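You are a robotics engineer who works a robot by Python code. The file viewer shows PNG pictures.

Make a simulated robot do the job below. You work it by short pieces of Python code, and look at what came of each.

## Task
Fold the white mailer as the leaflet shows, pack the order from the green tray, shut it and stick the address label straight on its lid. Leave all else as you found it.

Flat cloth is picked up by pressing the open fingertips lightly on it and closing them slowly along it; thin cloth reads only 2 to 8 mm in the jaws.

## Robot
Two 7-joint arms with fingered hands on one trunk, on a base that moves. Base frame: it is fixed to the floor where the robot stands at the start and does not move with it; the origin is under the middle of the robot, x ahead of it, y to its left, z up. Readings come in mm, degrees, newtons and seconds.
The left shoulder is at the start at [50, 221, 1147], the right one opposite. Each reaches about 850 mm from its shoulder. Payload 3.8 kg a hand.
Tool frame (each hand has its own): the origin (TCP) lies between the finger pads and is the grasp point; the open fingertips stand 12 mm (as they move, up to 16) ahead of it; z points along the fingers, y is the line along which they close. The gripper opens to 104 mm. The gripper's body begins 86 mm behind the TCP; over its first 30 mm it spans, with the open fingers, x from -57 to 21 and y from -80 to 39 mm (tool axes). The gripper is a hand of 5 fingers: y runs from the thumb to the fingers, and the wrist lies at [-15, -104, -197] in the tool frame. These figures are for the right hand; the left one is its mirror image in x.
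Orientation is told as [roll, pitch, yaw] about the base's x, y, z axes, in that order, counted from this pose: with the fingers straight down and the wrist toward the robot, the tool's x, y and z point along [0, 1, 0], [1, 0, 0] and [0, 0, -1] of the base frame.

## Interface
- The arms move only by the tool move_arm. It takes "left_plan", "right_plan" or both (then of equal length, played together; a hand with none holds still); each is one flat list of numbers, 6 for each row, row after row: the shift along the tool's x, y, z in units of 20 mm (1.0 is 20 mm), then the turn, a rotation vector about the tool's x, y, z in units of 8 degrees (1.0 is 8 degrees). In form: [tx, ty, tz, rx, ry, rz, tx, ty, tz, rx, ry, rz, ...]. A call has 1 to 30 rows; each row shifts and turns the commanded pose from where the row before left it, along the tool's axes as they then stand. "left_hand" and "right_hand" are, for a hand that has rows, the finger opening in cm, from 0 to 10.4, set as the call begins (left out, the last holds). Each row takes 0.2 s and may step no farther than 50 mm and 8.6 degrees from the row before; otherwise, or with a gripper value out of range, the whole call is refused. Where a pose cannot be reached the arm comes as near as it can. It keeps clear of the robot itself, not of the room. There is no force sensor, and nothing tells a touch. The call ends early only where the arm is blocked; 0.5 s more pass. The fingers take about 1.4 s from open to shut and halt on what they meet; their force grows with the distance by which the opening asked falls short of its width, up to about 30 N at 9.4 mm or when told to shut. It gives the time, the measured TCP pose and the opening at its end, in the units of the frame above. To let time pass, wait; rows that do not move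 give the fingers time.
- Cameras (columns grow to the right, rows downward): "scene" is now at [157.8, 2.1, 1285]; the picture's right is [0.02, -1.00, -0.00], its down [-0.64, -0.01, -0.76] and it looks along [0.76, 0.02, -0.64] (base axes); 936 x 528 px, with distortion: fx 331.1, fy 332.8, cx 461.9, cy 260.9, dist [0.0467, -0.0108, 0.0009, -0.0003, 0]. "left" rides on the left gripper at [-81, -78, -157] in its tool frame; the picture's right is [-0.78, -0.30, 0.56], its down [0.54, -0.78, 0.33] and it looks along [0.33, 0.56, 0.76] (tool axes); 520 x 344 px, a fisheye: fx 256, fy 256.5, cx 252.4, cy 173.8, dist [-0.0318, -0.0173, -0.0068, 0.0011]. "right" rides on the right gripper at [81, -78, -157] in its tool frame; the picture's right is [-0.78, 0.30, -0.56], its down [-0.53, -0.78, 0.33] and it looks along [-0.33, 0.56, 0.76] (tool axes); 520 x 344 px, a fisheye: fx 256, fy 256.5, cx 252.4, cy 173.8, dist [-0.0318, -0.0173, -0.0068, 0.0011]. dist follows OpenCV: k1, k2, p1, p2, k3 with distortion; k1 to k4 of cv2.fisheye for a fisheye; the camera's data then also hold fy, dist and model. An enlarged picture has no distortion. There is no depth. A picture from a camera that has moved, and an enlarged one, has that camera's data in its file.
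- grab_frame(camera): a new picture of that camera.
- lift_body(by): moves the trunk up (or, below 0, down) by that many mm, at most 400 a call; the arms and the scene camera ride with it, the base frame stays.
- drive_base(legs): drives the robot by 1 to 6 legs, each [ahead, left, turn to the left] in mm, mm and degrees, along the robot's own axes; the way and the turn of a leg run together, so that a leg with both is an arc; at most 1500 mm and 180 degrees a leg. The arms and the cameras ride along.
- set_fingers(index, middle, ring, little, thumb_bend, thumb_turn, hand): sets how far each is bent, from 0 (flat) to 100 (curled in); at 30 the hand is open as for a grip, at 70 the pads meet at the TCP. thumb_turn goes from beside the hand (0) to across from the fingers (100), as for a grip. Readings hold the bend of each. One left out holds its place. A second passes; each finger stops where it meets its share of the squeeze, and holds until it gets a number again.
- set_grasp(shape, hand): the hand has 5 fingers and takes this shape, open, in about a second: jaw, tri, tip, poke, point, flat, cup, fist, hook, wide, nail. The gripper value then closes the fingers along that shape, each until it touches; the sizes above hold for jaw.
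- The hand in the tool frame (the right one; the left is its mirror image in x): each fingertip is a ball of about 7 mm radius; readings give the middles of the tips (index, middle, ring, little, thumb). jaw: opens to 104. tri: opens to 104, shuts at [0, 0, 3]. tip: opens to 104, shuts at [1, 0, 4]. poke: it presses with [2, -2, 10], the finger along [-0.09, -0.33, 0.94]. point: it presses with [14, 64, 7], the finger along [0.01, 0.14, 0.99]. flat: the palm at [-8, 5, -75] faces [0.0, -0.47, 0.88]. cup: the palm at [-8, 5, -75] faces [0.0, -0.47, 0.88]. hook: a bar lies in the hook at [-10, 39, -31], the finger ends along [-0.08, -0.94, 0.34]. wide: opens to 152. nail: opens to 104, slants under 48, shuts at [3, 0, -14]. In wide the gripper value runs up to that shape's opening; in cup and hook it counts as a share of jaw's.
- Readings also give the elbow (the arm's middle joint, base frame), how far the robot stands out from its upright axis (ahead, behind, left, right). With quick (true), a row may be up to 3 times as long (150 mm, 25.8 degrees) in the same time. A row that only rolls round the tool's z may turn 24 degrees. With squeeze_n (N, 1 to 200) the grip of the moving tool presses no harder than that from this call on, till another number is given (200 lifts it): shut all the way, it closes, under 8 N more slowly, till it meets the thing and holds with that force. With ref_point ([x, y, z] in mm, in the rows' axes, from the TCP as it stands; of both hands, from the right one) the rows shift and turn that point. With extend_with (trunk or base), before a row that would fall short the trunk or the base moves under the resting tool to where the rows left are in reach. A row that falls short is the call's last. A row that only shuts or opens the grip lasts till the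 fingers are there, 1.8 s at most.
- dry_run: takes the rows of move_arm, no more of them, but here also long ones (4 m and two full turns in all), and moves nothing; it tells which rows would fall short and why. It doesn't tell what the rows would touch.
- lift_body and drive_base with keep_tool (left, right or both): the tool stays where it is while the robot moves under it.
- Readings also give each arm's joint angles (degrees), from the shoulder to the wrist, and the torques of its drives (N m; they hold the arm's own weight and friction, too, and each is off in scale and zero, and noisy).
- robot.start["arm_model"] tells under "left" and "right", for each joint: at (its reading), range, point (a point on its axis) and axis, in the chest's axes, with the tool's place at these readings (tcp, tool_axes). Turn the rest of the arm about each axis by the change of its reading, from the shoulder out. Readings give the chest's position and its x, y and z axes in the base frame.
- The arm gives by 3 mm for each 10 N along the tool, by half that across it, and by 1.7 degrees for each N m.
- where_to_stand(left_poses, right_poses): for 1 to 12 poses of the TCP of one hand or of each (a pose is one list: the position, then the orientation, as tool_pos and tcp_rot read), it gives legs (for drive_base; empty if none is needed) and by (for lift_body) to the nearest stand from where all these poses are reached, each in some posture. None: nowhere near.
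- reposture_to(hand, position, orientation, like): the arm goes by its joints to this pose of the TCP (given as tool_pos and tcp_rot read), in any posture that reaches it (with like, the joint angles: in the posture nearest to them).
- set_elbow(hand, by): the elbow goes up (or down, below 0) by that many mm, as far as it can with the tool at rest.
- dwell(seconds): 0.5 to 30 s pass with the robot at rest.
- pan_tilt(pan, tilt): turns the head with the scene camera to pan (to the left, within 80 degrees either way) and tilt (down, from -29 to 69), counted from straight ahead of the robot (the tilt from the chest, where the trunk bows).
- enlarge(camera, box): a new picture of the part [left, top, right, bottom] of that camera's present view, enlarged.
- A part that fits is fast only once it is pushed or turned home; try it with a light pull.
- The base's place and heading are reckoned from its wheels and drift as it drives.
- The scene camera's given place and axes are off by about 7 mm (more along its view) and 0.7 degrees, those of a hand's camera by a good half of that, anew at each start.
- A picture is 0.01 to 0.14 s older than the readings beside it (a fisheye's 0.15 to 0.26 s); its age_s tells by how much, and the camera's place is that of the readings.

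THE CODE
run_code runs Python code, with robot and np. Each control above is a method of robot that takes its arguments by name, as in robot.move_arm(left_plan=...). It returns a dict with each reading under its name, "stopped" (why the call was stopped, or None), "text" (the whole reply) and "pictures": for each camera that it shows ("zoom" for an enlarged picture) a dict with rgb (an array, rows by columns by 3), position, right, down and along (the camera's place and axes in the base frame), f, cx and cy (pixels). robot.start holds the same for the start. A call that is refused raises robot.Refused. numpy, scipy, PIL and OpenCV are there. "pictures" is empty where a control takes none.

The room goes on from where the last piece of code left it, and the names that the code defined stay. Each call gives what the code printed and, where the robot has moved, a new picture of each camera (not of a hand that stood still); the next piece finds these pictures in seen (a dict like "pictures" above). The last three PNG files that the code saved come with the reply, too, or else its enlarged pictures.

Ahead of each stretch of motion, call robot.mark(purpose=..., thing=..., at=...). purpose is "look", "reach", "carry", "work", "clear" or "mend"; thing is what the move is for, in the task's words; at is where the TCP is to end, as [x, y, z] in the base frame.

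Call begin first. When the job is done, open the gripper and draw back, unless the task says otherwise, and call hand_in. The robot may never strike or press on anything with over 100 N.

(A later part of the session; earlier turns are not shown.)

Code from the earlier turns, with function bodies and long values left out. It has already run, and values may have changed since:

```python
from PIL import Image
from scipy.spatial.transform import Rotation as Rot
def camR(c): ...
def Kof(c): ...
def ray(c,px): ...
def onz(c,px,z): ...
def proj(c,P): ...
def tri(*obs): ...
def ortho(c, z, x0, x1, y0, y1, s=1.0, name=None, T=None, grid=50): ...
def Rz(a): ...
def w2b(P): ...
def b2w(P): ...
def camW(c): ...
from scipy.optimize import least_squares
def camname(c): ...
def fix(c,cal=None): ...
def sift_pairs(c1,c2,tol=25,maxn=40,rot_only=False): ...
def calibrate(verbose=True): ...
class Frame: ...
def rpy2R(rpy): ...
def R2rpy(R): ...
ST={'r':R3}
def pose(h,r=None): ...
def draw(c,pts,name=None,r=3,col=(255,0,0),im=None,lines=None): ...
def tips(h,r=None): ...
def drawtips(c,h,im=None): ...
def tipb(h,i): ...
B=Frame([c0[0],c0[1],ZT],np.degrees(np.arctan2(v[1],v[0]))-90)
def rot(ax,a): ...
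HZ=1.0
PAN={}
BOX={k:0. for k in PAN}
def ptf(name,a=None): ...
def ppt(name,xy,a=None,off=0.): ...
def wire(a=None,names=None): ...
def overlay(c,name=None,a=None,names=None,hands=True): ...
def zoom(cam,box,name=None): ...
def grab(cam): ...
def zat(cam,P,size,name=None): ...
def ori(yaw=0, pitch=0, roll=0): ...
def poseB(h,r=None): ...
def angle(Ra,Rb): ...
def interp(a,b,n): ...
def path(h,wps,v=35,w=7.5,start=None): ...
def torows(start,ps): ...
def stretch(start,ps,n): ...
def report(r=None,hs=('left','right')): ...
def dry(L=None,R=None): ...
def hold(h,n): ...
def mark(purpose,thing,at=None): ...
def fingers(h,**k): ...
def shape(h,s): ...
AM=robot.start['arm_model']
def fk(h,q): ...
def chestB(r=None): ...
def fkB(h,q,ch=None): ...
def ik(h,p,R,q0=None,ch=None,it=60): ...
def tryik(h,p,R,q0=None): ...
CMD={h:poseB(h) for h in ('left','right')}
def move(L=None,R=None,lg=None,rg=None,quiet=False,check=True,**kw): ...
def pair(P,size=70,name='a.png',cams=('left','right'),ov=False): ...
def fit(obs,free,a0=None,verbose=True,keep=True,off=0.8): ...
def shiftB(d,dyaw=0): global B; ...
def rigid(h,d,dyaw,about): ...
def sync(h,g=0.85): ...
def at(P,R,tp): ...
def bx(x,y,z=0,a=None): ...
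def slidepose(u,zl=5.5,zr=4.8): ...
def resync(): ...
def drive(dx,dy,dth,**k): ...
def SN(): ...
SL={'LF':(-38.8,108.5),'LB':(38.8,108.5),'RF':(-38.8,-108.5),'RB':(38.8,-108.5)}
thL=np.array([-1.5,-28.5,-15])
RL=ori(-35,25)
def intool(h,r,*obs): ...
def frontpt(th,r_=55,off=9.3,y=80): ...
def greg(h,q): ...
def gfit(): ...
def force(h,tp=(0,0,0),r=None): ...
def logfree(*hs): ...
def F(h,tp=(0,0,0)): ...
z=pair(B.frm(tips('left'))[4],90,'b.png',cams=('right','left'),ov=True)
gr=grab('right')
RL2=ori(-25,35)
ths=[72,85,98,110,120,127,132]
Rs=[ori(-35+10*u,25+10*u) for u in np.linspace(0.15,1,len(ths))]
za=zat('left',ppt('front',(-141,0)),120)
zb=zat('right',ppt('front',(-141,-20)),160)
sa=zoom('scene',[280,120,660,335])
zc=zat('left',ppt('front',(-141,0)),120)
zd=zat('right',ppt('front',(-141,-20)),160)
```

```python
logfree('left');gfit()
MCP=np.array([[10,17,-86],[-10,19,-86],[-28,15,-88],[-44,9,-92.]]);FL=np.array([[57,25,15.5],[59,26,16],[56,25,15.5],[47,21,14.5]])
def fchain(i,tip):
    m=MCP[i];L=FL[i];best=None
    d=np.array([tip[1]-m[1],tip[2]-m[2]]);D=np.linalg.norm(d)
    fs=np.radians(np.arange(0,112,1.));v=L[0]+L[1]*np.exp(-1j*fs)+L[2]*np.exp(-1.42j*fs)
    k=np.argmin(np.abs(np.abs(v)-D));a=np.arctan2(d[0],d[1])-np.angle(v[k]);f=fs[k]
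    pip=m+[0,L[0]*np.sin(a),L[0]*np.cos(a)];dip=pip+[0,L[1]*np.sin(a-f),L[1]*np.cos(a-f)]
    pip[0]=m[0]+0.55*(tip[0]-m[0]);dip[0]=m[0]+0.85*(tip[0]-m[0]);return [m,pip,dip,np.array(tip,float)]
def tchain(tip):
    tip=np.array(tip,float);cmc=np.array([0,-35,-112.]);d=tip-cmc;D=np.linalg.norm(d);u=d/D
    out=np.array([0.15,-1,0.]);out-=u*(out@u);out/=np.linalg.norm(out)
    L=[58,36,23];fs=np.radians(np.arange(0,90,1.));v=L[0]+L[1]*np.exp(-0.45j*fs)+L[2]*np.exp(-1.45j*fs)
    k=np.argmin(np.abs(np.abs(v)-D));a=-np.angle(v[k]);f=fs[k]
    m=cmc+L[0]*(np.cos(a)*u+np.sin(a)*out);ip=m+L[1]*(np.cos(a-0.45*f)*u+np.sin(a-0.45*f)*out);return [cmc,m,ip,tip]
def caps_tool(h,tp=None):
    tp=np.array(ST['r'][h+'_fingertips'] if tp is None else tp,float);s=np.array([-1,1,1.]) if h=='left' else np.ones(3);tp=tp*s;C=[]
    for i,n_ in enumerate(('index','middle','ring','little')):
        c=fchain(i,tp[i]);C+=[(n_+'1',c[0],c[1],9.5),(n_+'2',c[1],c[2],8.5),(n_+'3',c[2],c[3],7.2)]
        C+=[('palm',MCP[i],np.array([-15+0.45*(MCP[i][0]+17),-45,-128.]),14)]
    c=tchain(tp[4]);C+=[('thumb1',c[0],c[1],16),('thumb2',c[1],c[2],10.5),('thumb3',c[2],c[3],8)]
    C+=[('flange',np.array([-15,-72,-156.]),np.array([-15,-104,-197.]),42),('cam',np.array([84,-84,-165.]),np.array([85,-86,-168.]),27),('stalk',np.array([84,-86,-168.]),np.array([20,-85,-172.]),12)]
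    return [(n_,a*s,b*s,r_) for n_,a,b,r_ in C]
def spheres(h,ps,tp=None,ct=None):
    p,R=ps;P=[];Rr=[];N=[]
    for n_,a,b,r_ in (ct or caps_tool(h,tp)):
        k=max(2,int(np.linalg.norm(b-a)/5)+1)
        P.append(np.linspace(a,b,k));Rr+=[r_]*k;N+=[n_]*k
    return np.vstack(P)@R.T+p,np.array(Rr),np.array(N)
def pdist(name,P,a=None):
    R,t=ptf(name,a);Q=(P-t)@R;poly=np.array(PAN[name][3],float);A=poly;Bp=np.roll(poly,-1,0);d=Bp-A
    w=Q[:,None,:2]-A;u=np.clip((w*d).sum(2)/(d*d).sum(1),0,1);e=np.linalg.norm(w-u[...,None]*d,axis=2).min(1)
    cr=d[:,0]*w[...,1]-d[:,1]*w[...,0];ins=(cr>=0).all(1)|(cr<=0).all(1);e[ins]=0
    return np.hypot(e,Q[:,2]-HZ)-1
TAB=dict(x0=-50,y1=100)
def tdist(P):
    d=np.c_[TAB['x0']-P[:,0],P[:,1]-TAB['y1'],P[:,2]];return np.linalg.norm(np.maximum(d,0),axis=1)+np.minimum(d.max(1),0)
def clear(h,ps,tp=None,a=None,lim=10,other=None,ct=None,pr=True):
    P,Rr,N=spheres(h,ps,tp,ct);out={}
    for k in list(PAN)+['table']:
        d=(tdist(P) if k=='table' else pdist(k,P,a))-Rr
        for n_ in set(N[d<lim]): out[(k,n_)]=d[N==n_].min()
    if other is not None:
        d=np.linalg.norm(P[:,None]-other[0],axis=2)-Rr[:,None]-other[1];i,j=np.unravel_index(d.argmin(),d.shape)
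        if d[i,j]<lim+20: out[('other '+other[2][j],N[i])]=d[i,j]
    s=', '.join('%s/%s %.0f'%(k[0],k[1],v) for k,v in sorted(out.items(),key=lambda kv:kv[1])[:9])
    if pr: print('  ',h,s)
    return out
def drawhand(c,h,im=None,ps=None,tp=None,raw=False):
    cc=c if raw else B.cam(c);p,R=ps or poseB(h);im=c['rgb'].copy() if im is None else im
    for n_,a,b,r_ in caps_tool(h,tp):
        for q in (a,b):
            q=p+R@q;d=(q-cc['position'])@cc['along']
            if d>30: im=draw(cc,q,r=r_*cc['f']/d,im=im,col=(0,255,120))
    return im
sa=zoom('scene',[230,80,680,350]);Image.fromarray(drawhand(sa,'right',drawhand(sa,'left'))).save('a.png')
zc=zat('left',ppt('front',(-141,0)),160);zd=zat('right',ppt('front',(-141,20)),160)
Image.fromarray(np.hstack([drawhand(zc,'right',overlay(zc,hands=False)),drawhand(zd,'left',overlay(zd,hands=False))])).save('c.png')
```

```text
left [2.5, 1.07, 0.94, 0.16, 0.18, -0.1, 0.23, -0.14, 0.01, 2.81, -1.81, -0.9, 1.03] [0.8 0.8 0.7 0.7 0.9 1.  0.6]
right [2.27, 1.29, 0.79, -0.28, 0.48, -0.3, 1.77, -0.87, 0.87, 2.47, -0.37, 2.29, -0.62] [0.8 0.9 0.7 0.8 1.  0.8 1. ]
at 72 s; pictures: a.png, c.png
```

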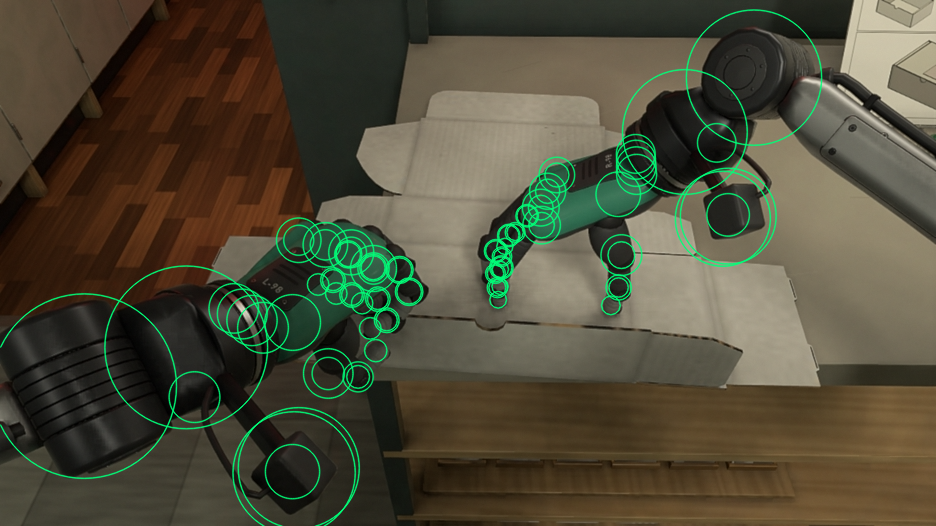

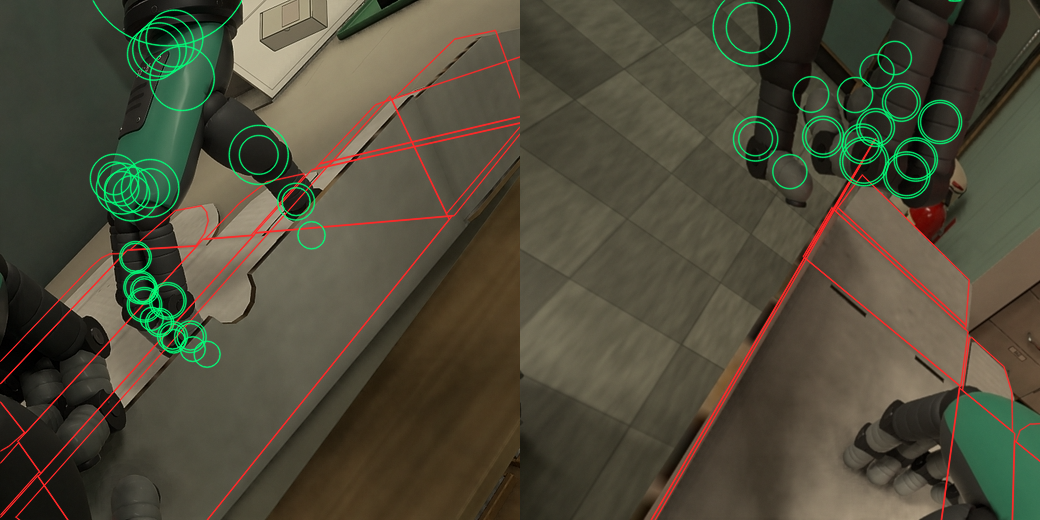

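```python
fit([(sa,(651,329),'front',(-141,-112)),(sa,(742,350),'earFR',(-124,-180)),(sa,(474,321),'front',(-141,11)),(sa,(506,322),'front',(-141,-11)),(zc,(205,318),'front',(-141,11)),(zc,(248,273),'front',(-141,-11)),
 (zd,(329,301),'base',SL['LF']),(zd,(410,369),'base',SL['LB']),(gr,(166,275),'base',SL['RF']),(gr,(257,307),'base',SL['RB']),(sa,(820,385),'inR',(-67,-255.5)),(sa,(227,237),'inL',(67,255.5))],['front','x','y','yaw'],off=0)
# left hand: fingers along -y, half pronated
def side_ori(h,roll,yaw=0,tilt=0):
    # fingers point at the box's middle; roll 0 = handshake (backs of fingers ahead), 90 = palm down; yaw>0 points them ahead; tilt>0 down
    s=1 if h=='left' else -1
    z=np.array([0,-s,0.]);y=np.array([np.cos(np.radians(roll)),0,np.sin(np.radians(roll))])
    R=np.array([np.cross(y,z),y,z]).T
    return Rz(s*yaw)@rot((1,0,0),s*tilt)@R
tpL=np.array([[-6,37,4],[11,38,4],[27,38,1],[42,39,-12],[-55,-20,-60.]])
def lidstate(tb,a=None):
    a=dict(a or BOX);el=min(tb,41);a['back']=tb;a['lid']=0.62*el;a['flapL']=0.25*el;return a
def lidfinger(tb,s=103,y=128,a=None): return ppt('flapL',(142+s,y),lidstate(tb,a),off=-8.3)
ch0=chestB();ch1=(ch0[0]+[80,40,0],ch0[1]);q=ST['r']['left_joint angles']
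for tb in (0,20,40,60,75,90,105,120,131):
    R_=side_ori('left',40-0.1*tb,0,0);ps=at(lidfinger(tb),R_,tpL[0])
    q,ep,er,pts=ik('left',*ps,q0=q,ch=ch1);print(tb,np.round(lidfinger(tb)),np.round(q),round(ep),round(er),'wrist',np.round(pts[5]),'elbow',np.round(pts[3]))
    clear('left',ps,tpL,lidstate(tb));clear('right',poseB('right'),a=lidstate(tb),lim=3)
```

```text
{'front': 83.1, 'x': 13.1, 'y': -13.1, 'yaw': -2.7} res [1.9 2.  0.4 0.6 3.2 2.4 0.7 0.9 0.7 2.5 4.1 4.7]
0 [264. 103.  -7.] [ 62.  10. -89.  11.  33.  73. 100.] 46 8 wrist [110. 297. -65.] elbow [-158.  268.  126.]
   left flapL/index2 -6, flapL/index1 -5, table/index3 -4, table/middle3 -4, flapL/index3 -3, table/ring3 -1, flapL/middle1 5, flapL/middle2 5, flapL/middle3 8
   right base/thumb3 -1, base/middle3 0, base/index3 0, table/thumb3 1, table/middle3 2, table/index3 2
20 [247. 104.  74.] [ 67.   8. -82.   6.  26.  79. 109.] 13 1 wrist [137. 304. -21.] elbow [-143.  258.  148.]
   left flapL/index2 -1, flapL/index1 -1, flapL/index3 -0
   right base/thumb3 -1, base/middle3 0, base/index3 0, table/thumb3 1, table/middle3 2, table/index3 2
40 [193. 108. 137.] [ 95. -22. -84.   3.  21. 114. 171.] 366 86 wrist [177.   6. 266.] elbow [-134.  112.  284.]
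   left flapL/index3 0, flapL/index2 2, flapL/index1 5
   right base/thumb3 -1, base/middle3 0, base/index3 0, table/thumb3 1, table/middle3 2, table/index3 2
60 [139. 110. 163.] [147. -22. -64.   3.  41. 114. 171.] 710 108 wrist [-26.   4. 733.] elbow [-234.  113.  501.]
   left flapL/index3 0, flapL/index2 4, flapL/index1 7
   right base/thumb3 -1, base/middle3 0, base/index3 0, table/thumb3 1, table/middle3 2, table/index3 2
75 [ 96. 112. 169.] [169.  11. -44.   3.  59.  61. 171.] 1014 114 wrist [-211.  352.  879.] elbow [-323.  280.  577.]
   left flapL/index3 0, flapL/index2 5, flapL/middle3 7, flapL/index1 9
   right base/thumb3 -1, base/middle3 0, base/index3 0, table/thumb3 1, table/middle3 2, table/index3 2
90 [ 52. 114. 164.] [169.  15. -42.   3.  60.  64. 171.] 999 119 wrist [-215.  397.  870.] elbow [-325.  302.  574.]
   left flapL/index3 0, flapL/middle3 3, flapL/little2 4, flapL/ring3 5, flapL/little3 5, flapL/index2 5, flapL/ring2 9, flapL/index1 9
   right flapR/flange -32, lid/flange -18, tuck/flange -4, lid/palm -3, base/thumb3 -1, base/middle3 0, base/index3 0, table/thumb3 1, flapR/palm 1
105 [ 11. 116. 148.] [169.  13. -43.   3.  57.  71. 171.] 976 118 wrist [-213.  377.  874.] elbow [-324.  292.  576.]
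   left flapL/little3 -7, flapL/little2 -7, flapL/ring3 -5, flapL/middle3 -2, flapL/ring2 -0, flapL/index3 0, flapL/ring1 5, flapL/index2 6, flapL/middle2 6
   right lid/palm -15, flapR/flange -13, lid/little1 -10, lid/ring1 -10, lid/thumb1 -9, lid/flange -7, flapR/palm -6, base/thumb3 -1, base/middle3 0
120 [-24. 118. 122.] [169.   3. -45.   3.  53.  84. 171.] 932 118 wrist [-207.  271.  886.] elbow [-321.  241.  579.]
   left flapL/ring2 -9, flapL/ring3 -8, flapL/middle3 -7, flapL/index3 0, flapL/ring1 1, flapL/middle2 1, flapL/little3 1, flapL/little2 3, flapL/index2 5
   right lid/thumb1 -16, lid/palm -11, lid/index1 -10, lid/ring1 -10, lid/middle1 -9, back/little2 -8, flapR/thumb1 -6, back/little3 -5, back/little1 -5
131 [-45. 119.  97.] [169. -11. -45.   3.  52. 101. 171.] 868 128 wrist [-209.  114.  873.] elbow [-323.  168.  569.]
   left flapL/middle3 -7, flapL/ring2 -6, flapL/middle2 -3, flapL/ring3 -2, flapL/index3 0, flapL/ring1 1, flapL/middle1 5, flapL/index2 5, flapL/little3 9
   right lid/thumb1 -16, lid/thumb2 -11, flapR/thumb1 -10, lid/middle1 -10, lid/index1 -10, back/ring1 -9, lid/ring1 -9, back/ring2 -8, lid/ring2 -8
at 72 s; pictures: none, as the robot has not moved
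```

```python
def ik(h,p,R,q0=None,ch=None,it=None):
    q0=np.array(ST['r'][h+'_joint angles'] if q0 is None else q0,float);rg=np.array(AM[h]['range']);mid=rg.mean(1);hw=(rg[:,1]-rg[:,0])/2;ch=ch or chestB()
    q0=np.clip(q0,rg[:,0]+1.1,rg[:,1]-1.1)
    def res(q):
        pp,RR,pts,axs=fkB(h,q,ch);return np.r_[p-pp,3*np.degrees(Rot.from_matrix(R@RR.T).as_rotvec()),0.02*(q-q0),1.5*((q-mid)/hw)**5]
    q=least_squares(res,q0,bounds=(rg[:,0]+1,rg[:,1]-1),max_nfev=40).x
    pp,RR,pts,axs=fkB(h,q,ch);return q,np.linalg.norm(p-pp),angle(R,RR),pts
mark('work','front wall of the white mailer',at(frontpt(139,y=72),RL2,thL)[0])
r=move(L=path('left',[at(frontpt(t,y=72,r_=56),RL2,thL) for t in (88,103,117,128,135,139)],v=18),quiet=True);F('left',thL)
sa0=zoom('scene',[230,80,680,350]);BOX['front']=133;_=overlay(sa0,'b.png')
mark('clear','front wall of the white mailer',[-90,150,120])
r=move(L=path('left',[at(frontpt(118,y=72),RL2,thL),at(frontpt(97,y=72),RL2,thL),at(frontpt(78,y=80,r_=62),ori(-35,30),thL),at(bx(-100,150,100),ori(-50,35),thL)],v=25))
BOX['front']=89
sa=zoom('scene',[230,80,680,350]);_=overlay(sa,'a.png')
```

```text
left force [ 5.3 -0.4 -1.8]
left tcp [-56.3 118.4 104.4] err [1.6 0.3 0.3] rot [-0.3 -0.3 -0.1] gap 16.2 bend [92.0, 93.0, 95.0, 96.0, 43.0, 100.0]
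   tips [-83.5 144.5 130.6] [-68.6 147.4 140.3] [-61.9 163.5 145.8] [-55.8 174.3 150.1] [-77.3 141.9 100.9] 
   q [55.6, 81.9, -63.2, 128.4, 102.8, -10.3, -27.9] tau [7.73, 4.67, 7.44, 2.5, 0.04, 0.9, 0.05]
t 76.1 stopped None
at 76 s; pictures: scene, left, b.png, a.png
```

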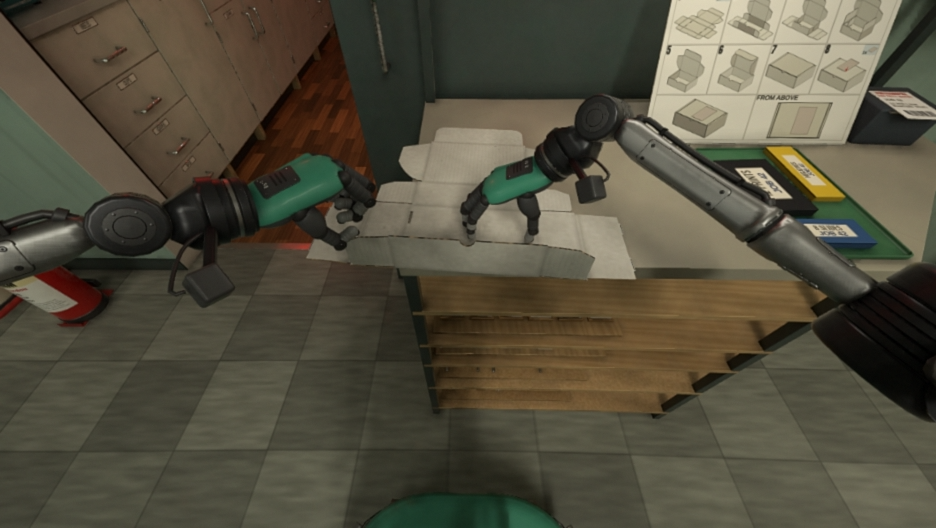

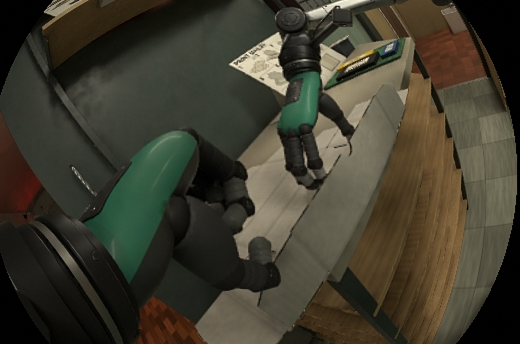

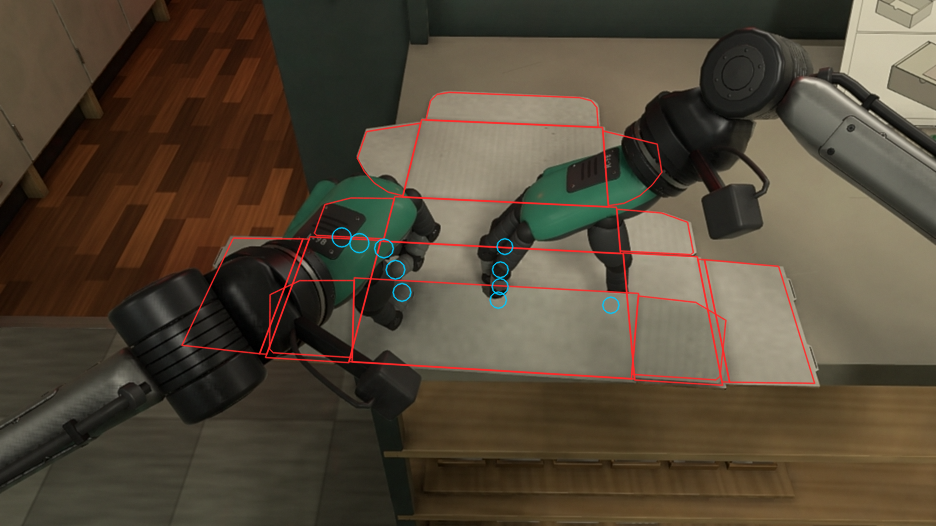

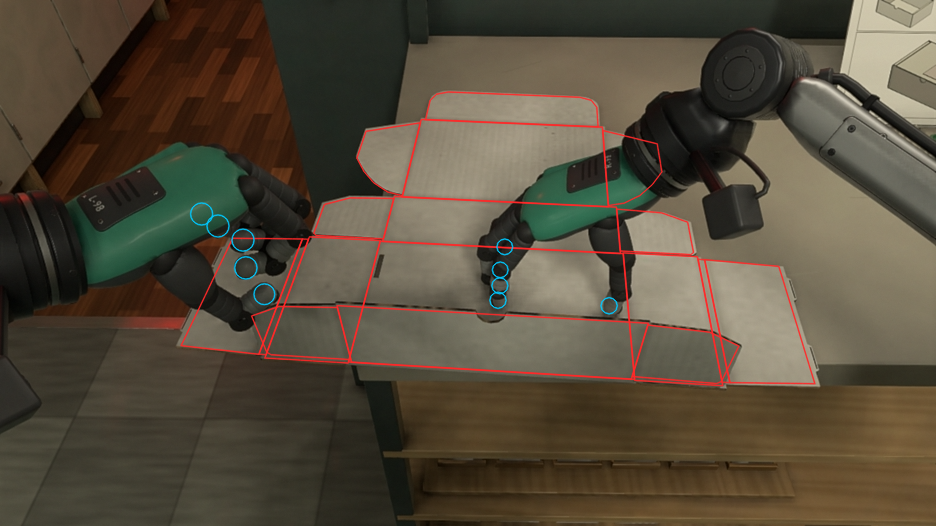

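```python
logfree('left');sync('left')
fit([(sa,(649,323),'front',(-141,-112)),(sa,(740,344),'earFR',(-124,-180)),(sa,(336,303),'front',(-141,112)),(sa,(379,266),'base',SL['LB']),(sa,(820,385),'inR',(-67,-255.5)),(sa,(227,237),'inL',(67,255.5)),(sa,(177,346),'inL',(-67,255.5)),(sa,(784,264),'inR',(67,-255.5))],['front','x','y','yaw'],off=0)
ch0=chestB()
for dx,dy,roll,yaw,tilt in [(90,40,30,0,0),(90,40,30,15,15),(90,40,0,10,20),(110,60,20,0,25),(110,0,20,0,25)]:
    ch1=(ch0[0]+[dx,dy,0],ch0[1]);q=[50,30,-30,60,130,-70,-60];print(dx,dy,roll,yaw,tilt)
    for tb in (0,40,90,131):
        R_=side_ori('left',roll,yaw,tilt);ps=at(lidfinger(tb),R_,tpL[0])
        q,ep,er,pts=ik('left',*ps,q0=q,ch=ch1);print('  ',tb,np.round(q),round(ep),round(er),'wrist',np.round(pts[5]),'elbow',np.round(pts[3]))
```

```text
{'front': 90.9, 'x': 11.9, 'y': -13.3, 'yaw': -2.8} res [1.1 1.2 1.1 1.2 3.4 4.7 2.6 4.8]
90 40 30 0 0
   0 [ 57.   6. -20.  11. 143. -68. -65.] 17 7 wrist [115. 297. -68.] elbow [-151.  269.  124.]
   40 [ 32.  18. -13.  73. 131. -52. -34.] 0 0 wrist [ 79. 308.  48.] elbow [-249.  331.   52.]
   90 [  3.  22.  -2. 111. 124. -46. -22.] 0 0 wrist [-61. 315.  75.] elbow [-384.  353.   24.]
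   131 [-18.  13.   6. 117. 124. -58. -34.] 0 0 wrist [-158.  320.    9.] elbow [-487.  313.   29.]
90 40 30 15 15
   0 [ 39.  10. -14.  47. 128. -45. -58.] 0 0 wrist [ 98. 284. -41.] elbow [-214.  290.   64.]
   40 [ 27.  34. -24.  96. 116. -21. -18.] 0 0 wrist [ 27. 288. 103.] elbow [-282.  399.   70.]
   90 [ -1.  50. -12. 129. 114.  -9. -10.] 0 0 wrist [-113.  295.  130.] elbow [-394.  466.  103.]
   131 [-31.  27.   3. 134. 118. -28. -36.] 0 0 wrist [-210.  300.   64.] elbow [-531.  375.   76.]
90 40 0 10 20
   0 [ 51.  35. -58.  70. 125. -14.   4.] 0 0 wrist [ 89. 271.  42.] elbow [-205.  395.  123.]
   40 [ 40.  47. -37. 106.  66. -29.  68.] 0 0 wrist [ 18. 276. 186.] elbow [-257.  448.  129.]
   90 [  6.  56.  -9. 138.  54. -34.  82.] 0 0 wrist [-122.  283.  213.] elbow [-369.  484.  127.]
   131 [-32.  57.   5. 143.  69. -14.  52.] 11 4 wrist [-203.  299.  129.] elbow [-470.  489.  156.]
110 60 20 0 25
   0 [ 45.  21. -32.  54. 121. -44. -34.] 0 0 wrist [137. 314.  16.] elbow [-181.  356.   89.]
   40 [ 41.  44. -36.  97. 109. -31.   4.] 0 0 wrist [ 66. 318. 160.] elbow [-230.  458.  123.]
   90 [ 17.  70. -25. 130. 111. -15.  13.] 0 0 wrist [-75. 325. 188.] elbow [-328.  536.  190.]
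   131 [-30.  53.   5. 140. 109. -23.  -8.] 0 0 wrist [-172.  330.  121.] elbow [-454.  498.  141.]
110 0 20 0 25
   0 [ 46.  24. -28.  50. 122. -51. -36.] 0 0 wrist [137. 314.  16.] elbow [-182.  314.   96.]
   40 [ 36.  46. -26.  94. 115. -40.  -3.] 0 0 wrist [ 66. 318. 160.] elbow [-249.  408.  121.]
   90 [ -3.  53.   5. 126. 109. -38.   7.] 0 0 wrist [-75. 325. 188.] elbow [-376.  440.  121.]
   131 [-31.  35.  20. 136. 109. -47. -11.] 0 0 wrist [-172.  330.  121.] elbow [-497.  377.   97.]
at 76 s; pictures: none, as the robot has not moved
```

```python
mark('reach','lid flap of the white mailer',[250,200,0])
cr=CMD['right'];pr=poseB('right')
r=drive(105,25,0,keep_tool='right')
r=fingers('left',index=44,middle=44,ring=44,little=44,thumb_bend=25,thumb_turn=0)
CMD['left']=poseB('left');CMD['right']=cr;report();F('right',(0,10,4));print(pr[0])
```

```text
robot at [-418.2    6.9] 1.1 None []
left [60.0, 57.0, 65.0, 75.0, 34.0, 61.0] [[-5.8, 25.3, -2.2], [10.0, 29.6, -4.7], [26.8, 22.1, -12.5], [38.3, 6.3, -27.1], [-57.1, -63.0, -13.1]] None
left tcp [ 45.4 146.8 106. ] err [0. 0. 0.] rot [0. 0. 0.] gap 87.5 bend [60.0, 57.0, 65.0, 75.0, 34.0, 61.0]
   tips [ 53.4 128.3 122.4] [ 66.9 136.9 126.9] [ 72.9 155.8 128.9] [ 68.  179.6 131.7] [-36.3 155.3  80.5] 
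   q [55.8, 82.3, -63.1, 129.0, 102.2, -10.4, -26.9] tau [7.66, 5.13, 7.41, 2.8, 0.18, 1.08, 0.08]
right tcp [ 11.5 -61.7  13.6] err [ 1.5  2.6 15.1] rot [ 0.7 -1.1 -0.1] gap 78.8 bend [39.0, 39.0, 39.0, 40.0, 40.0, 99.0]
   tips [  9.8 -14.3  10.6] [ 27.4 -16.5  10.1] [ 43.7 -15.7  14.3] [ 57.6 -19.1  29. ] [   6.  -108.6    9.6] 
   q [54.1, 50.2, -54.1, 114.2, 84.4, -67.1, -33.2] tau [12.03, 1.74, 6.8, 3.32, 0.24, 0.5, 0.01]
t 81.1 stopped None
right force [-0.5 -0.8 -1.4]
[ 11.3 -62.3  12.1]
at 81 s; pictures: scene, left
```

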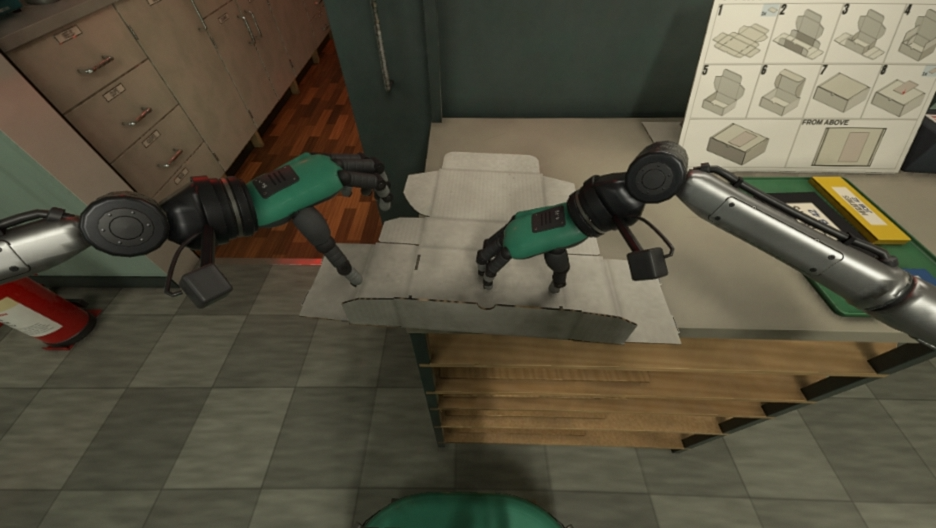

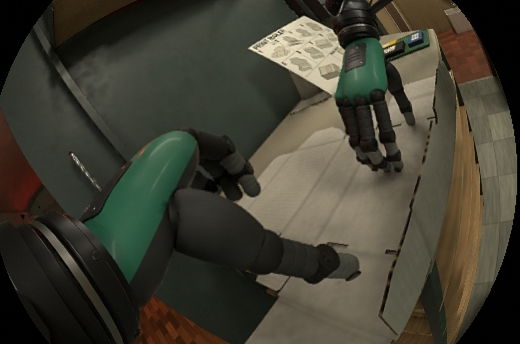

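```python
CMD['right']=poseB('right')
sa=zoom('scene',[270,130,720,370])
tpL=np.array([[-6,41,4],[11,42,4],[27,42,1],[42,42,-12],[-90,-20,-60.]])
R0_=side_ori('left',30,15,0)
pre=at((235,215,25),R0_,tpL[0])
Lp=path('left',[((120,215,110),interp(CMD['left'],pre,2)[0][1]),pre],v=35)
q=None
for ps in Lp[::2]+[Lp[-1]]:
    q,ep,er,pts=ik('left',*ps,q0=q);print(np.round(q),round(ep),end='');clear('left',ps,tpL,lim=20)
Rp=path('right',[(CMD['right'][0]+[0,0,-14],None,3)])
print(dry(Lp,Rp))
_=overlay(sa,'a.png')
```

```text
[ 30.  78. -36. 123. 128. -15. -50.] 0   left 
[ 15.  62. -15. 111. 133. -29. -52.] 0   left 
[ 16.  48.  -7.  99. 131. -41. -47.] 0   left 
[ 20.  31.  -4.  83. 129. -50. -48.] 0   left 
[ 27.  17.   2.  62. 127. -60. -50.] 0   left 
[ 33.  11.   9.  48. 124. -65. -51.] 0   left 
every row is in reach
left fingertips at the last pose, as now bent (base frame): [[888.0, 1098.0, 868.0], [899.0, 1100.0, 855.0], [903.0, 1107.0, 838.0], [896.0, 1122.0, 820.0], [788.0, 1124.0, 868.0]]
right fingertips at the last pose, as now bent (base frame): [[604.0, 968.0, 846.0], [619.0, 960.0, 847.0], [634.0, 953.0, 850.0], [646.0, 945.0, 865.0], [564.0, 882.0, 846.0]]
at 81 s; pictures: scene, a.png
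```

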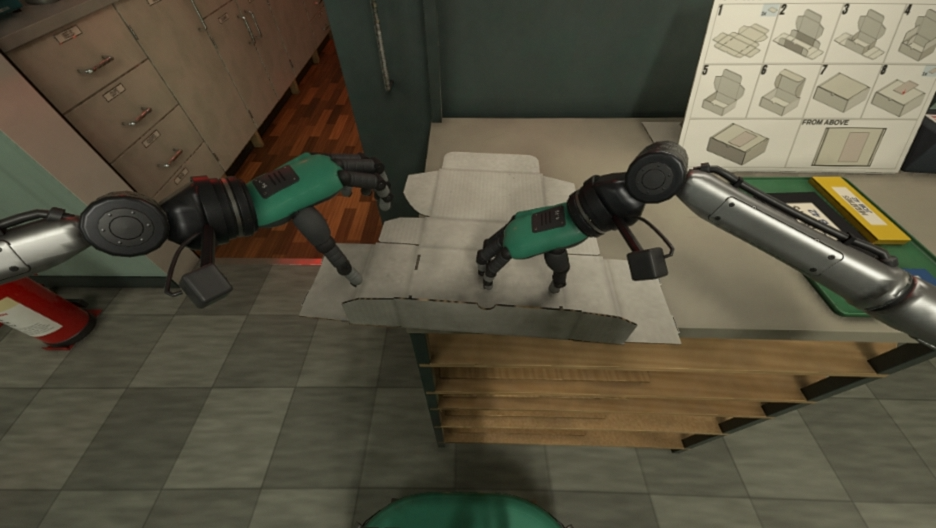

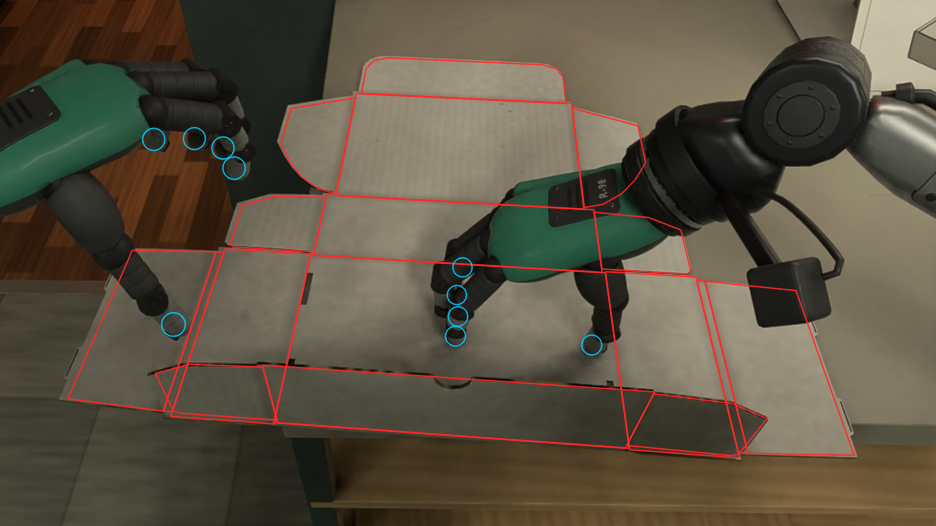

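```python
r=move(Lp,Rp);F('right',(0,10,4));print(r['left_fingertips'])
sa=zoom('scene',[180,110,630,370]);Image.fromarray(drawhand(sa,'left',overlay(sa))).save('a.png')
```

```text
left tcp [200.4 208.8  -1. ] err [-2.2 -1.6 -0.3] rot [-0.1 -0.5 -0. ] gap 137.4 bend [44.0, 44.0, 44.0, 44.0, 28.0, 1.0]
   tips [232.1 213.6  24.3] [240.9 216.2  10.6] [248.  221.4  -2.9] [253.2 235.4 -17.1] [ 99.2 266.5  75.5] 
   q [32.8, 17.1, -4.4, 48.2, 140.0, -61.3, -56.1] tau [13.09, 3.16, 2.48, 7.0, 0.8, -0.59, -0.02]
right tcp [ 11.8 -58.4  11.9] err [ 0.3  3.3 12.3] rot [-0.2 -0.6 -0. ] gap 78.3 bend [39.0, 40.0, 39.0, 40.0, 40.0, 99.0]
   tips [ 10.2 -11.    8.7] [ 26.8 -13.4   9.5] [ 44.  -12.4  12.8] [ 57.8 -15.8  27.7] [   7.1 -108.2    9.4] 
   q [54.1, 49.9, -54.3, 114.1, 83.7, -66.8, -33.1] tau [1.46, 2.93, -2.47, -0.87, -1.32, -0.91, -0.3]
t 83.7 stopped None
right force [  1.7   4.6 -29. ]
[[-5.7, 40.3, 3.7], [10.8, 41.3, 3.4], [26.6, 41.5, 0.1], [43.1, 41.8, -12.1], [-108.2, -32.6, -81.5]]
at 84 s; pictures: scene, left, a.png
```

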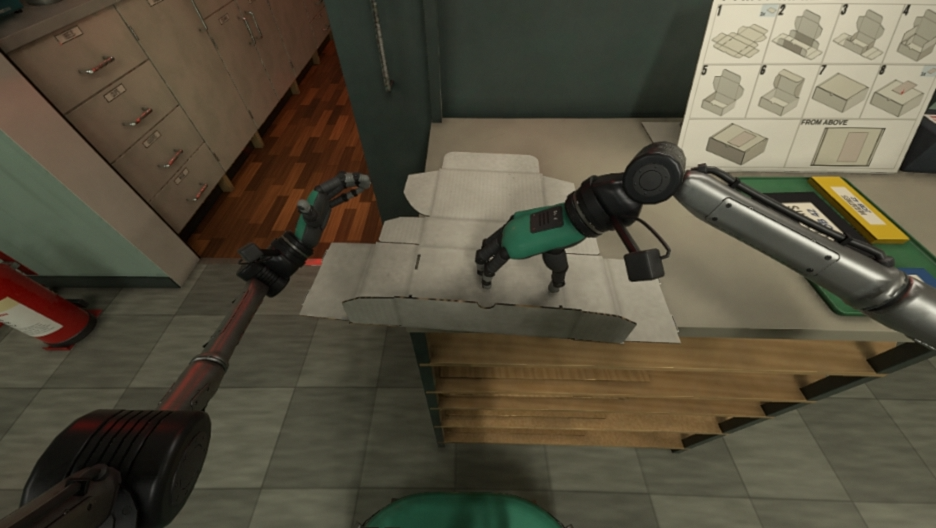

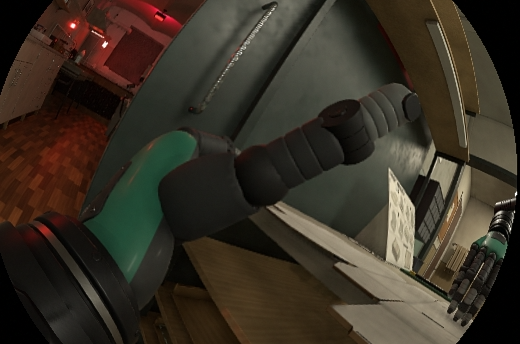

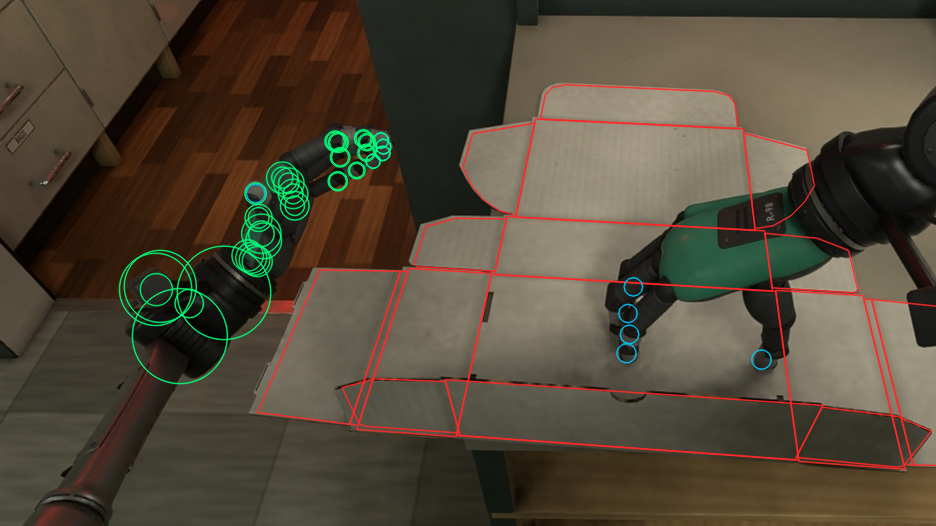

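```python
sync('left');logfree('left');tpL=np.array(ST['r']['left_fingertips']);ctL=caps_tool('left',tpL)
def lidpose(tb,a=None,state=None):
    roll=np.interp(tb,[0,40,90,135],[30,30,42,62]);yaw=np.interp(tb,[0,40,90],[15,4,0]);tilt=np.interp(tb,[0,40,90,135],[0,3,12,25]);y=np.interp(tb,[0,10,30],[142,140,120])
    R_=Rz(BOX['yaw'])@side_ori('left',roll,yaw,tilt);st=state or lidstate(tb,a)
    p,_=at(ppt('flapL',(243,y),st,off=-8.3),R_,tpL[0])
    Rf,tf=ptf('flapL',st);P,Rr,N=spheres('left',(p,R_),ct=ctL);Q=(P-tf)@Rf
    m=(Q[:,1]<166)&np.array([n_[-1] in '123' and 'thumb' not in n_ for n_ in N])
    pen=(Q[m,2]+Rr[m]).max()
    return (p-Rf[:,2]*pen,R_)
q=None
for tb in (0,8,20,40,60,72,90,105,120,133):
    ps=lidpose(tb);q,ep,er,pts=ik('left',*ps,q0=q);print(tb,np.round(ps[0]+ps[1]@tpL[0]),np.round(q),round(ep),'wrist',np.round(pts[5]),end='');clear('left',ps,ct=ctL,a=lidstate(tb),lim=12)
ins=lidpose(0);ins=(ins[0]-[0,0,5],ins[1])
Lp=path('left',[(ins[0]+[-8,55,0],ins[1]),ins],v=20)
for ps in Lp: clear('left',ps,ct=ctL,lim=12)
print(dry(Lp))
```

```text
0 [261. 117. -11.] [ 52.   4.   2.  13. 130. -70. -71.] 1 wrist [ 105.  288. -100.]   left inL/cam -15, flapL/index2 0, flapL/index3 2, inL/stalk 3, table/index3 10, flapL/index1 10, table/middle3 12
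8 [261. 116.  22.] [ 42.   4.   3.  36. 123. -64. -57.] 0 wrist [112. 294. -66.]   left flapL/index2 0, flapL/index3 2, inL/cam 5, flapL/index1 9
20 [246. 106.  71.] [ 36.   6.   1.  56. 117. -60. -43.] 0 wrist [108. 295. -14.]   left flapL/index2 0, flapL/index1 1, flapL/index3 3, inL/flange 7
40 [191.  99. 134.] [ 26.  11.  -1.  81. 113. -57. -25.] 0 wrist [ 72. 302.  54.]   left flapL/index3 0, flapL/index1 1, flapL/index2 2, lid/index3 10
60 [139. 102. 161.] [ 19.  14.   1.  95. 111. -59. -23.] 0 wrist [ 33. 314.  85.]   left flapL/index3 0, flapL/index2 3, flapL/index1 3, lid/index3 10, flapL/middle3 11
72 [104. 104. 167.] [ 15.  14.   3. 101. 111. -61. -23.] 0 wrist [  8. 320.  94.]   left flapL/index3 -0, flapL/index2 4, flapL/index1 5, flapL/middle3 9, lid/index3 10
90 [ 53. 106. 163.] [  7.  15.   7. 109. 112. -65. -26.] 0 wrist [-30. 330.  95.]   left flapL/index3 -0, flapL/index2 6, flapL/middle3 6, flapL/index1 10, lid/index3 10
105 [ 12. 108. 147.] [  2.  15.   9. 113. 113. -70. -35.] 0 wrist [-57. 339.  87.]   left flapL/index3 -0, flapL/middle3 4, flapL/index2 7, flapL/ring3 9, lid/index3 10
120 [-23. 110. 122.] [ -3.  15.  11. 114. 114. -75. -44.] 0 wrist [-77. 347.  70.]   left flapL/index3 -0, flapL/middle3 2, flapL/ring3 5, flapL/index2 9, lid/index3 10, flapL/little3 12, flapL/little2 12
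133 [-47. 111.  93.] [ -6.  16.  11. 113. 115. -79. -54.] 0 wrist [-88. 353.  52.]   left flapL/index3 0, flapL/middle3 0, flapL/ring3 1, flapL/little3 7, flapL/little2 9, lid/index3 10, flapL/index2 10, flapL/ring2 11
   left 
   left 
   left 
   left 
   left 
   left inL/cam 4, flapL/index3 8, flapL/index2 10
   left inL/cam -12, flapL/index2 5, inL/stalk 6, flapL/index3 7, table/index3 10, table/middle3 12, earBL/thumb2 12
left hand would fall short: row 4 (row 4: the arm is stretched; short by 7.0 mm and 0.0 degrees; the last pose is in reach with the trunk moved by -50.0 mm; with extend_with the robot looks for a place from which the rows are in reach)
left fingertips at the last pose, as now bent (base frame): [[889.0, 990.0, 834.0], [897.0, 988.0, 820.0], [906.0, 991.0, 806.0], [916.0, 1001.0, 792.0], [793.0, 1095.0, 887.0]]
at 84 s; pictures: scene
```

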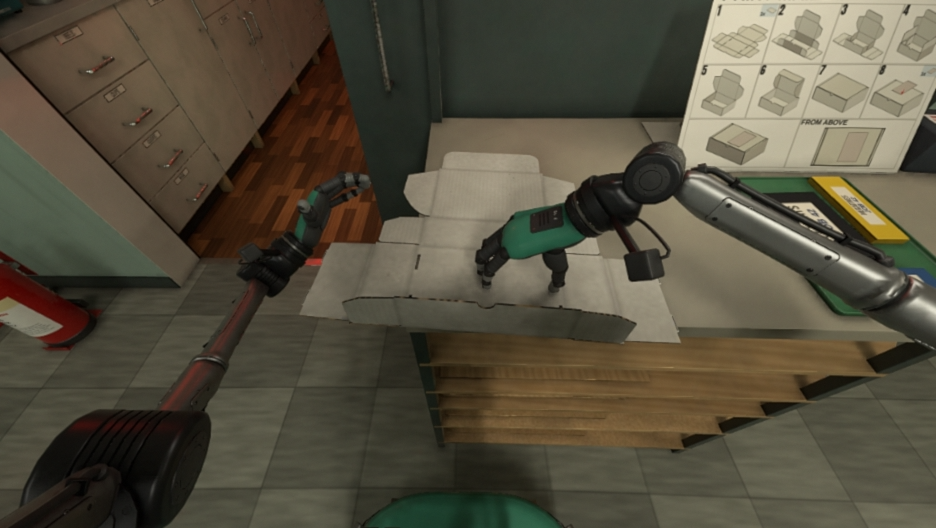

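```python
PR0=dict(roll=8,yaw=8,x=236)
def lidpose(tb,a=None,state=None):
    roll=np.interp(tb,[0,15,40,90,135],[PR0['roll'],PR0['roll'],25,42,62]);yaw=np.interp(tb,[0,40,90],[PR0['yaw'],3,0]);tilt=np.interp(tb,[0,40,90,135],[0,3,12,25]);y=np.interp(tb,[0,12,32],[141,140,120])
    R_=Rz(BOX['yaw'])@side_ori('left',roll,yaw,tilt);st=state or lidstate(tb,a)
    p,_=at(ppt('flapL',(np.interp(tb,[0,30],[PR0['x'],243]),y),st,off=-8.3),R_,tpL[0])
    Rf,tf=ptf('flapL',st);P,Rr,N=spheres('left',(p,R_),ct=ctL);Q=(P-tf)@Rf
    m=(Q[:,1]<166)&np.array([n_[-1] in '123' and 'thumb' not in n_ for n_ in N])
    pen=(Q[m,2]+Rr[m]).max()
    return (p-Rf[:,2]*pen,R_)
for ro,ya,x in [(8,8,236),(0,8,236),(8,0,230),(0,0,230),(5,5,228)]:
    PR0.update(roll=ro,yaw=ya,x=x);print(PR0)
    for tb,dz in ((0,-5),(6,0),(12,0)):
        ps=lidpose(tb);ps=(ps[0]+[0,0,dz],ps[1]);q,ep,er,pts=ik('left',*ps);print('  ',tb,np.round(q),round(ep),end='');clear('left',ps,ct=ctL,a=lidstate(tb),lim=18)
```

```text
{'roll': 8, 'yaw': 8, 'x': 236}
   0 [ 36.  12. -12.  48. 125. -52. -29.] 0   left flapL/index2 5, flapL/index3 7, table/index3 9, table/middle3 10, flapL/index1 12, table/ring3 13
   6 [ 35.  16. -14.  56. 125. -49. -23.] 0   left flapL/index2 0, flapL/index3 2, flapL/index1 9, table/middle3 9, table/ring3 13, inL/flange 13, table/index3 14, flapL/middle2 18
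   12 [ 34.  19. -16.  62. 124. -47. -18.] 0   left flapL/index2 0, flapL/index3 2, flapL/index1 9, inL/flange 9, table/ring3 15, flapL/middle2 18, flapL/middle3 18
{'roll': 0, 'yaw': 8, 'x': 236}
   0 [ 34.  17. -17.  56. 124. -46. -15.] 0   left flapL/index2 5, flapL/index3 7, table/index3 9, table/middle3 9, flapL/index1 12, table/ring3 13, inL/flange 15
   6 [ 34.  20. -20.  63. 123. -43.  -9.] 0   left flapL/index2 0, flapL/index3 2, inL/flange 6, table/middle3 9, flapL/index1 9, table/ring3 13, table/index3 15, flapL/middle2 18
   12 [ 34.  24. -22.  68. 122. -41.  -4.] 0   left flapL/index2 0, flapL/index3 1, flapL/index1 9, inL/flange 10, table/ring3 14, flapL/middle3 17, flapL/middle2 18
{'roll': 8, 'yaw': 0, 'x': 230}
   0 [ 45.  12. -13.  34. 124. -65. -31.] 0   left flapL/index2 5, flapL/index3 7, table/index3 9, table/middle3 9, flapL/index1 12, table/ring3 13
   6 [ 41.  15. -15.  46. 124. -59. -24.] 0   left flapL/index2 0, flapL/index3 2, table/middle3 9, flapL/index1 9, table/ring3 12, table/index3 14, flapL/middle2 17
   12 [ 39.  18. -16.  55. 124. -55. -18.] 0   left flapL/index2 0, flapL/index3 1, flapL/index1 9, table/ring3 14, flapL/middle3 17, flapL/middle2 18
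{'roll': 0, 'yaw': 0, 'x': 230}
   0 [ 41.  16. -17.  45. 123. -58. -17.] 0   left flapL/index2 5, flapL/index3 7, table/index3 9, table/middle3 9, flapL/index1 12, table/ring3 13
   6 [ 39.  20. -19.  54. 122. -54. -11.] 0   left flapL/index2 0, flapL/index3 1, table/middle3 9, flapL/index1 9, table/ring3 13, table/index3 15, flapL/middle2 18, flapL/middle3 18
   12 [ 38.  23. -21.  62. 122. -50.  -5.] 0   left flapL/index2 0, flapL/index3 0, flapL/index1 9, table/ring3 14, flapL/middle3 16, flapL/middle2 17
{'roll': 5, 'yaw': 5, 'x': 228}
   0 [ 36.  15. -14.  50. 125. -53. -24.] 0   left flapL/index2 5, flapL/index3 7, table/index3 9, table/middle3 10, flapL/index1 12, table/ring3 13
   6 [ 35.  18. -16.  57. 124. -50. -18.] 0   left flapL/index2 0, flapL/index3 2, flapL/index1 9, table/middle3 9, table/ring3 13, inL/flange 14, table/index3 14, flapL/middle2 18
   12 [ 35.  21. -18.  63. 123. -47. -13.] 0   left flapL/index2 0, flapL/index3 1, flapL/index1 9, inL/flange 12, table/ring3 14, flapL/middle3 17, flapL/middle2 18
at 84 s; pictures: none, as the robot has not moved
```

```python
PR0.update(roll=5,yaw=2,x=231)
c=B.cam(sa);print(onz(c,(516,25),0),onz(c,(505,115),0),onz(c,(468,449),0))
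ins=lidpose(0);ins=(ins[0]-[0,0,5],ins[1])
Lp=path('left',[(ins[0]+[0,60,0],ins[1]),ins+(15,)],v=20)
r=move(L=Lp,quiet=True)
mark('work','back wall and lid of the white mailer',lidpose(72)[0])
r=move(L=path('left',[lidpose(t) for t in (4,8,12,16,20,25)],v=25));F('left',tpL[0]);F('right',(0,10,4))
sa=zoom('scene',[180,60,660,360]);_=overlay(sa,'a.png',lidstate(25))
```

```text
[487.8 112.9   0. ] [308.8 108.    0. ] [-65.8  95.1   0. ]
left tcp [195.5 108.9  74.4] err [ 1.2  0.7 -1.1] rot [ 0.1  0.3 -0. ] gap 137.3 bend [44.0, 44.0, 44.0, 44.0, 29.0, 2.0]
   tips [235.4 105.3  89.4] [237.1 105.3  72.2] [241.9 109.2  57.6] [245.8 122.   42. ] [139.6 187.1 175.9] 
   q [34.4, 24.1, -20.7, 71.7, 127.5, -45.0, -16.1] tau [15.04, 2.81, 4.55, 8.53, 1.04, -0.29, 0.04]
t 87.6 stopped None
left force [-0.2 -0.3  2. ]
right force [  2.2   7.6 -28.1]
at 88 s; pictures: scene, left, a.png
```

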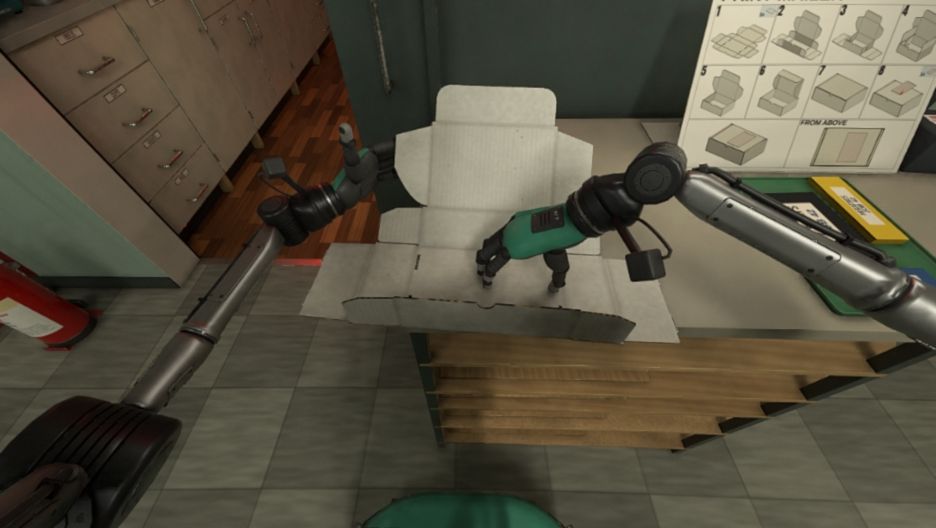

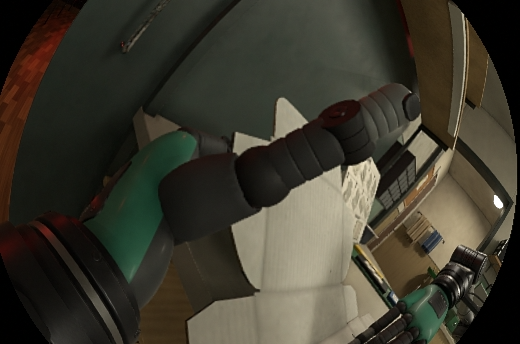

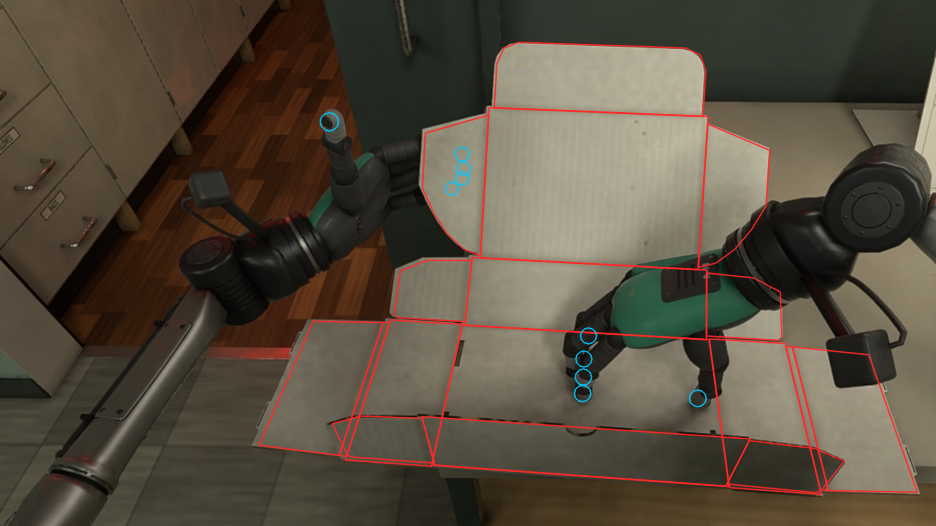

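```python
for tb in (68,72,76,80): print(tb,end='');clear('right',poseB('right'),a=lidstate(tb),lim=25,pr=True) if 0 else print({k:round(v) for k,v in clear('right',poseB('right'),a=lidstate(tb),lim=25,pr=False).items() if k[0] in('lid','flapR','tuck','back','earBR')})
r=move(L=path('left',[lidpose(t) for t in (32,40,48,56,64,72)],v=28));F('left',tpL[0]);F('right',(0,10,4))
sa=zoom('scene',[220,0,700,360]);_=overlay(sa,'a.png',lidstate(72))
```

```text
68{}
72{}
76{('lid', np.str_('flange')): 19, ('lid', np.str_('palm')): 23, ('flapR', np.str_('flange')): 14}
80{('back', np.str_('little3')): 24, ('lid', np.str_('flange')): 7, ('lid', np.str_('palm')): 15, ('lid', np.str_('little1')): 20, ('tuck', np.str_('flange')): 14, ('flapR', np.str_('flange')): 1}
left tcp [ 77.9 111.3 140.7] err [ 2.6 -1.   1.1] rot [0.2 0.2 0.2] gap 138.5 bend [47.0, 44.0, 44.0, 44.0, 29.0, 2.0]
   tips [105.7 102.3 162.2] [116.9 104.5 154.3] [127.1 109.5 143.3] [137.4 123.4 132.1] [-10.5 183.4 221.5] 
   q [15.9, 32.3, -10.1, 102.2, 129.7, -46.1, -29.4] tau [10.18, 4.88, 4.31, 6.83, 0.83, -0.27, 0.05]
t 89.8 stopped None
left force [-1.7  0.7  0. ]
right force [  2.7   6.9 -28.8]
at 90 s; pictures: scene, right, left, a.png
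```

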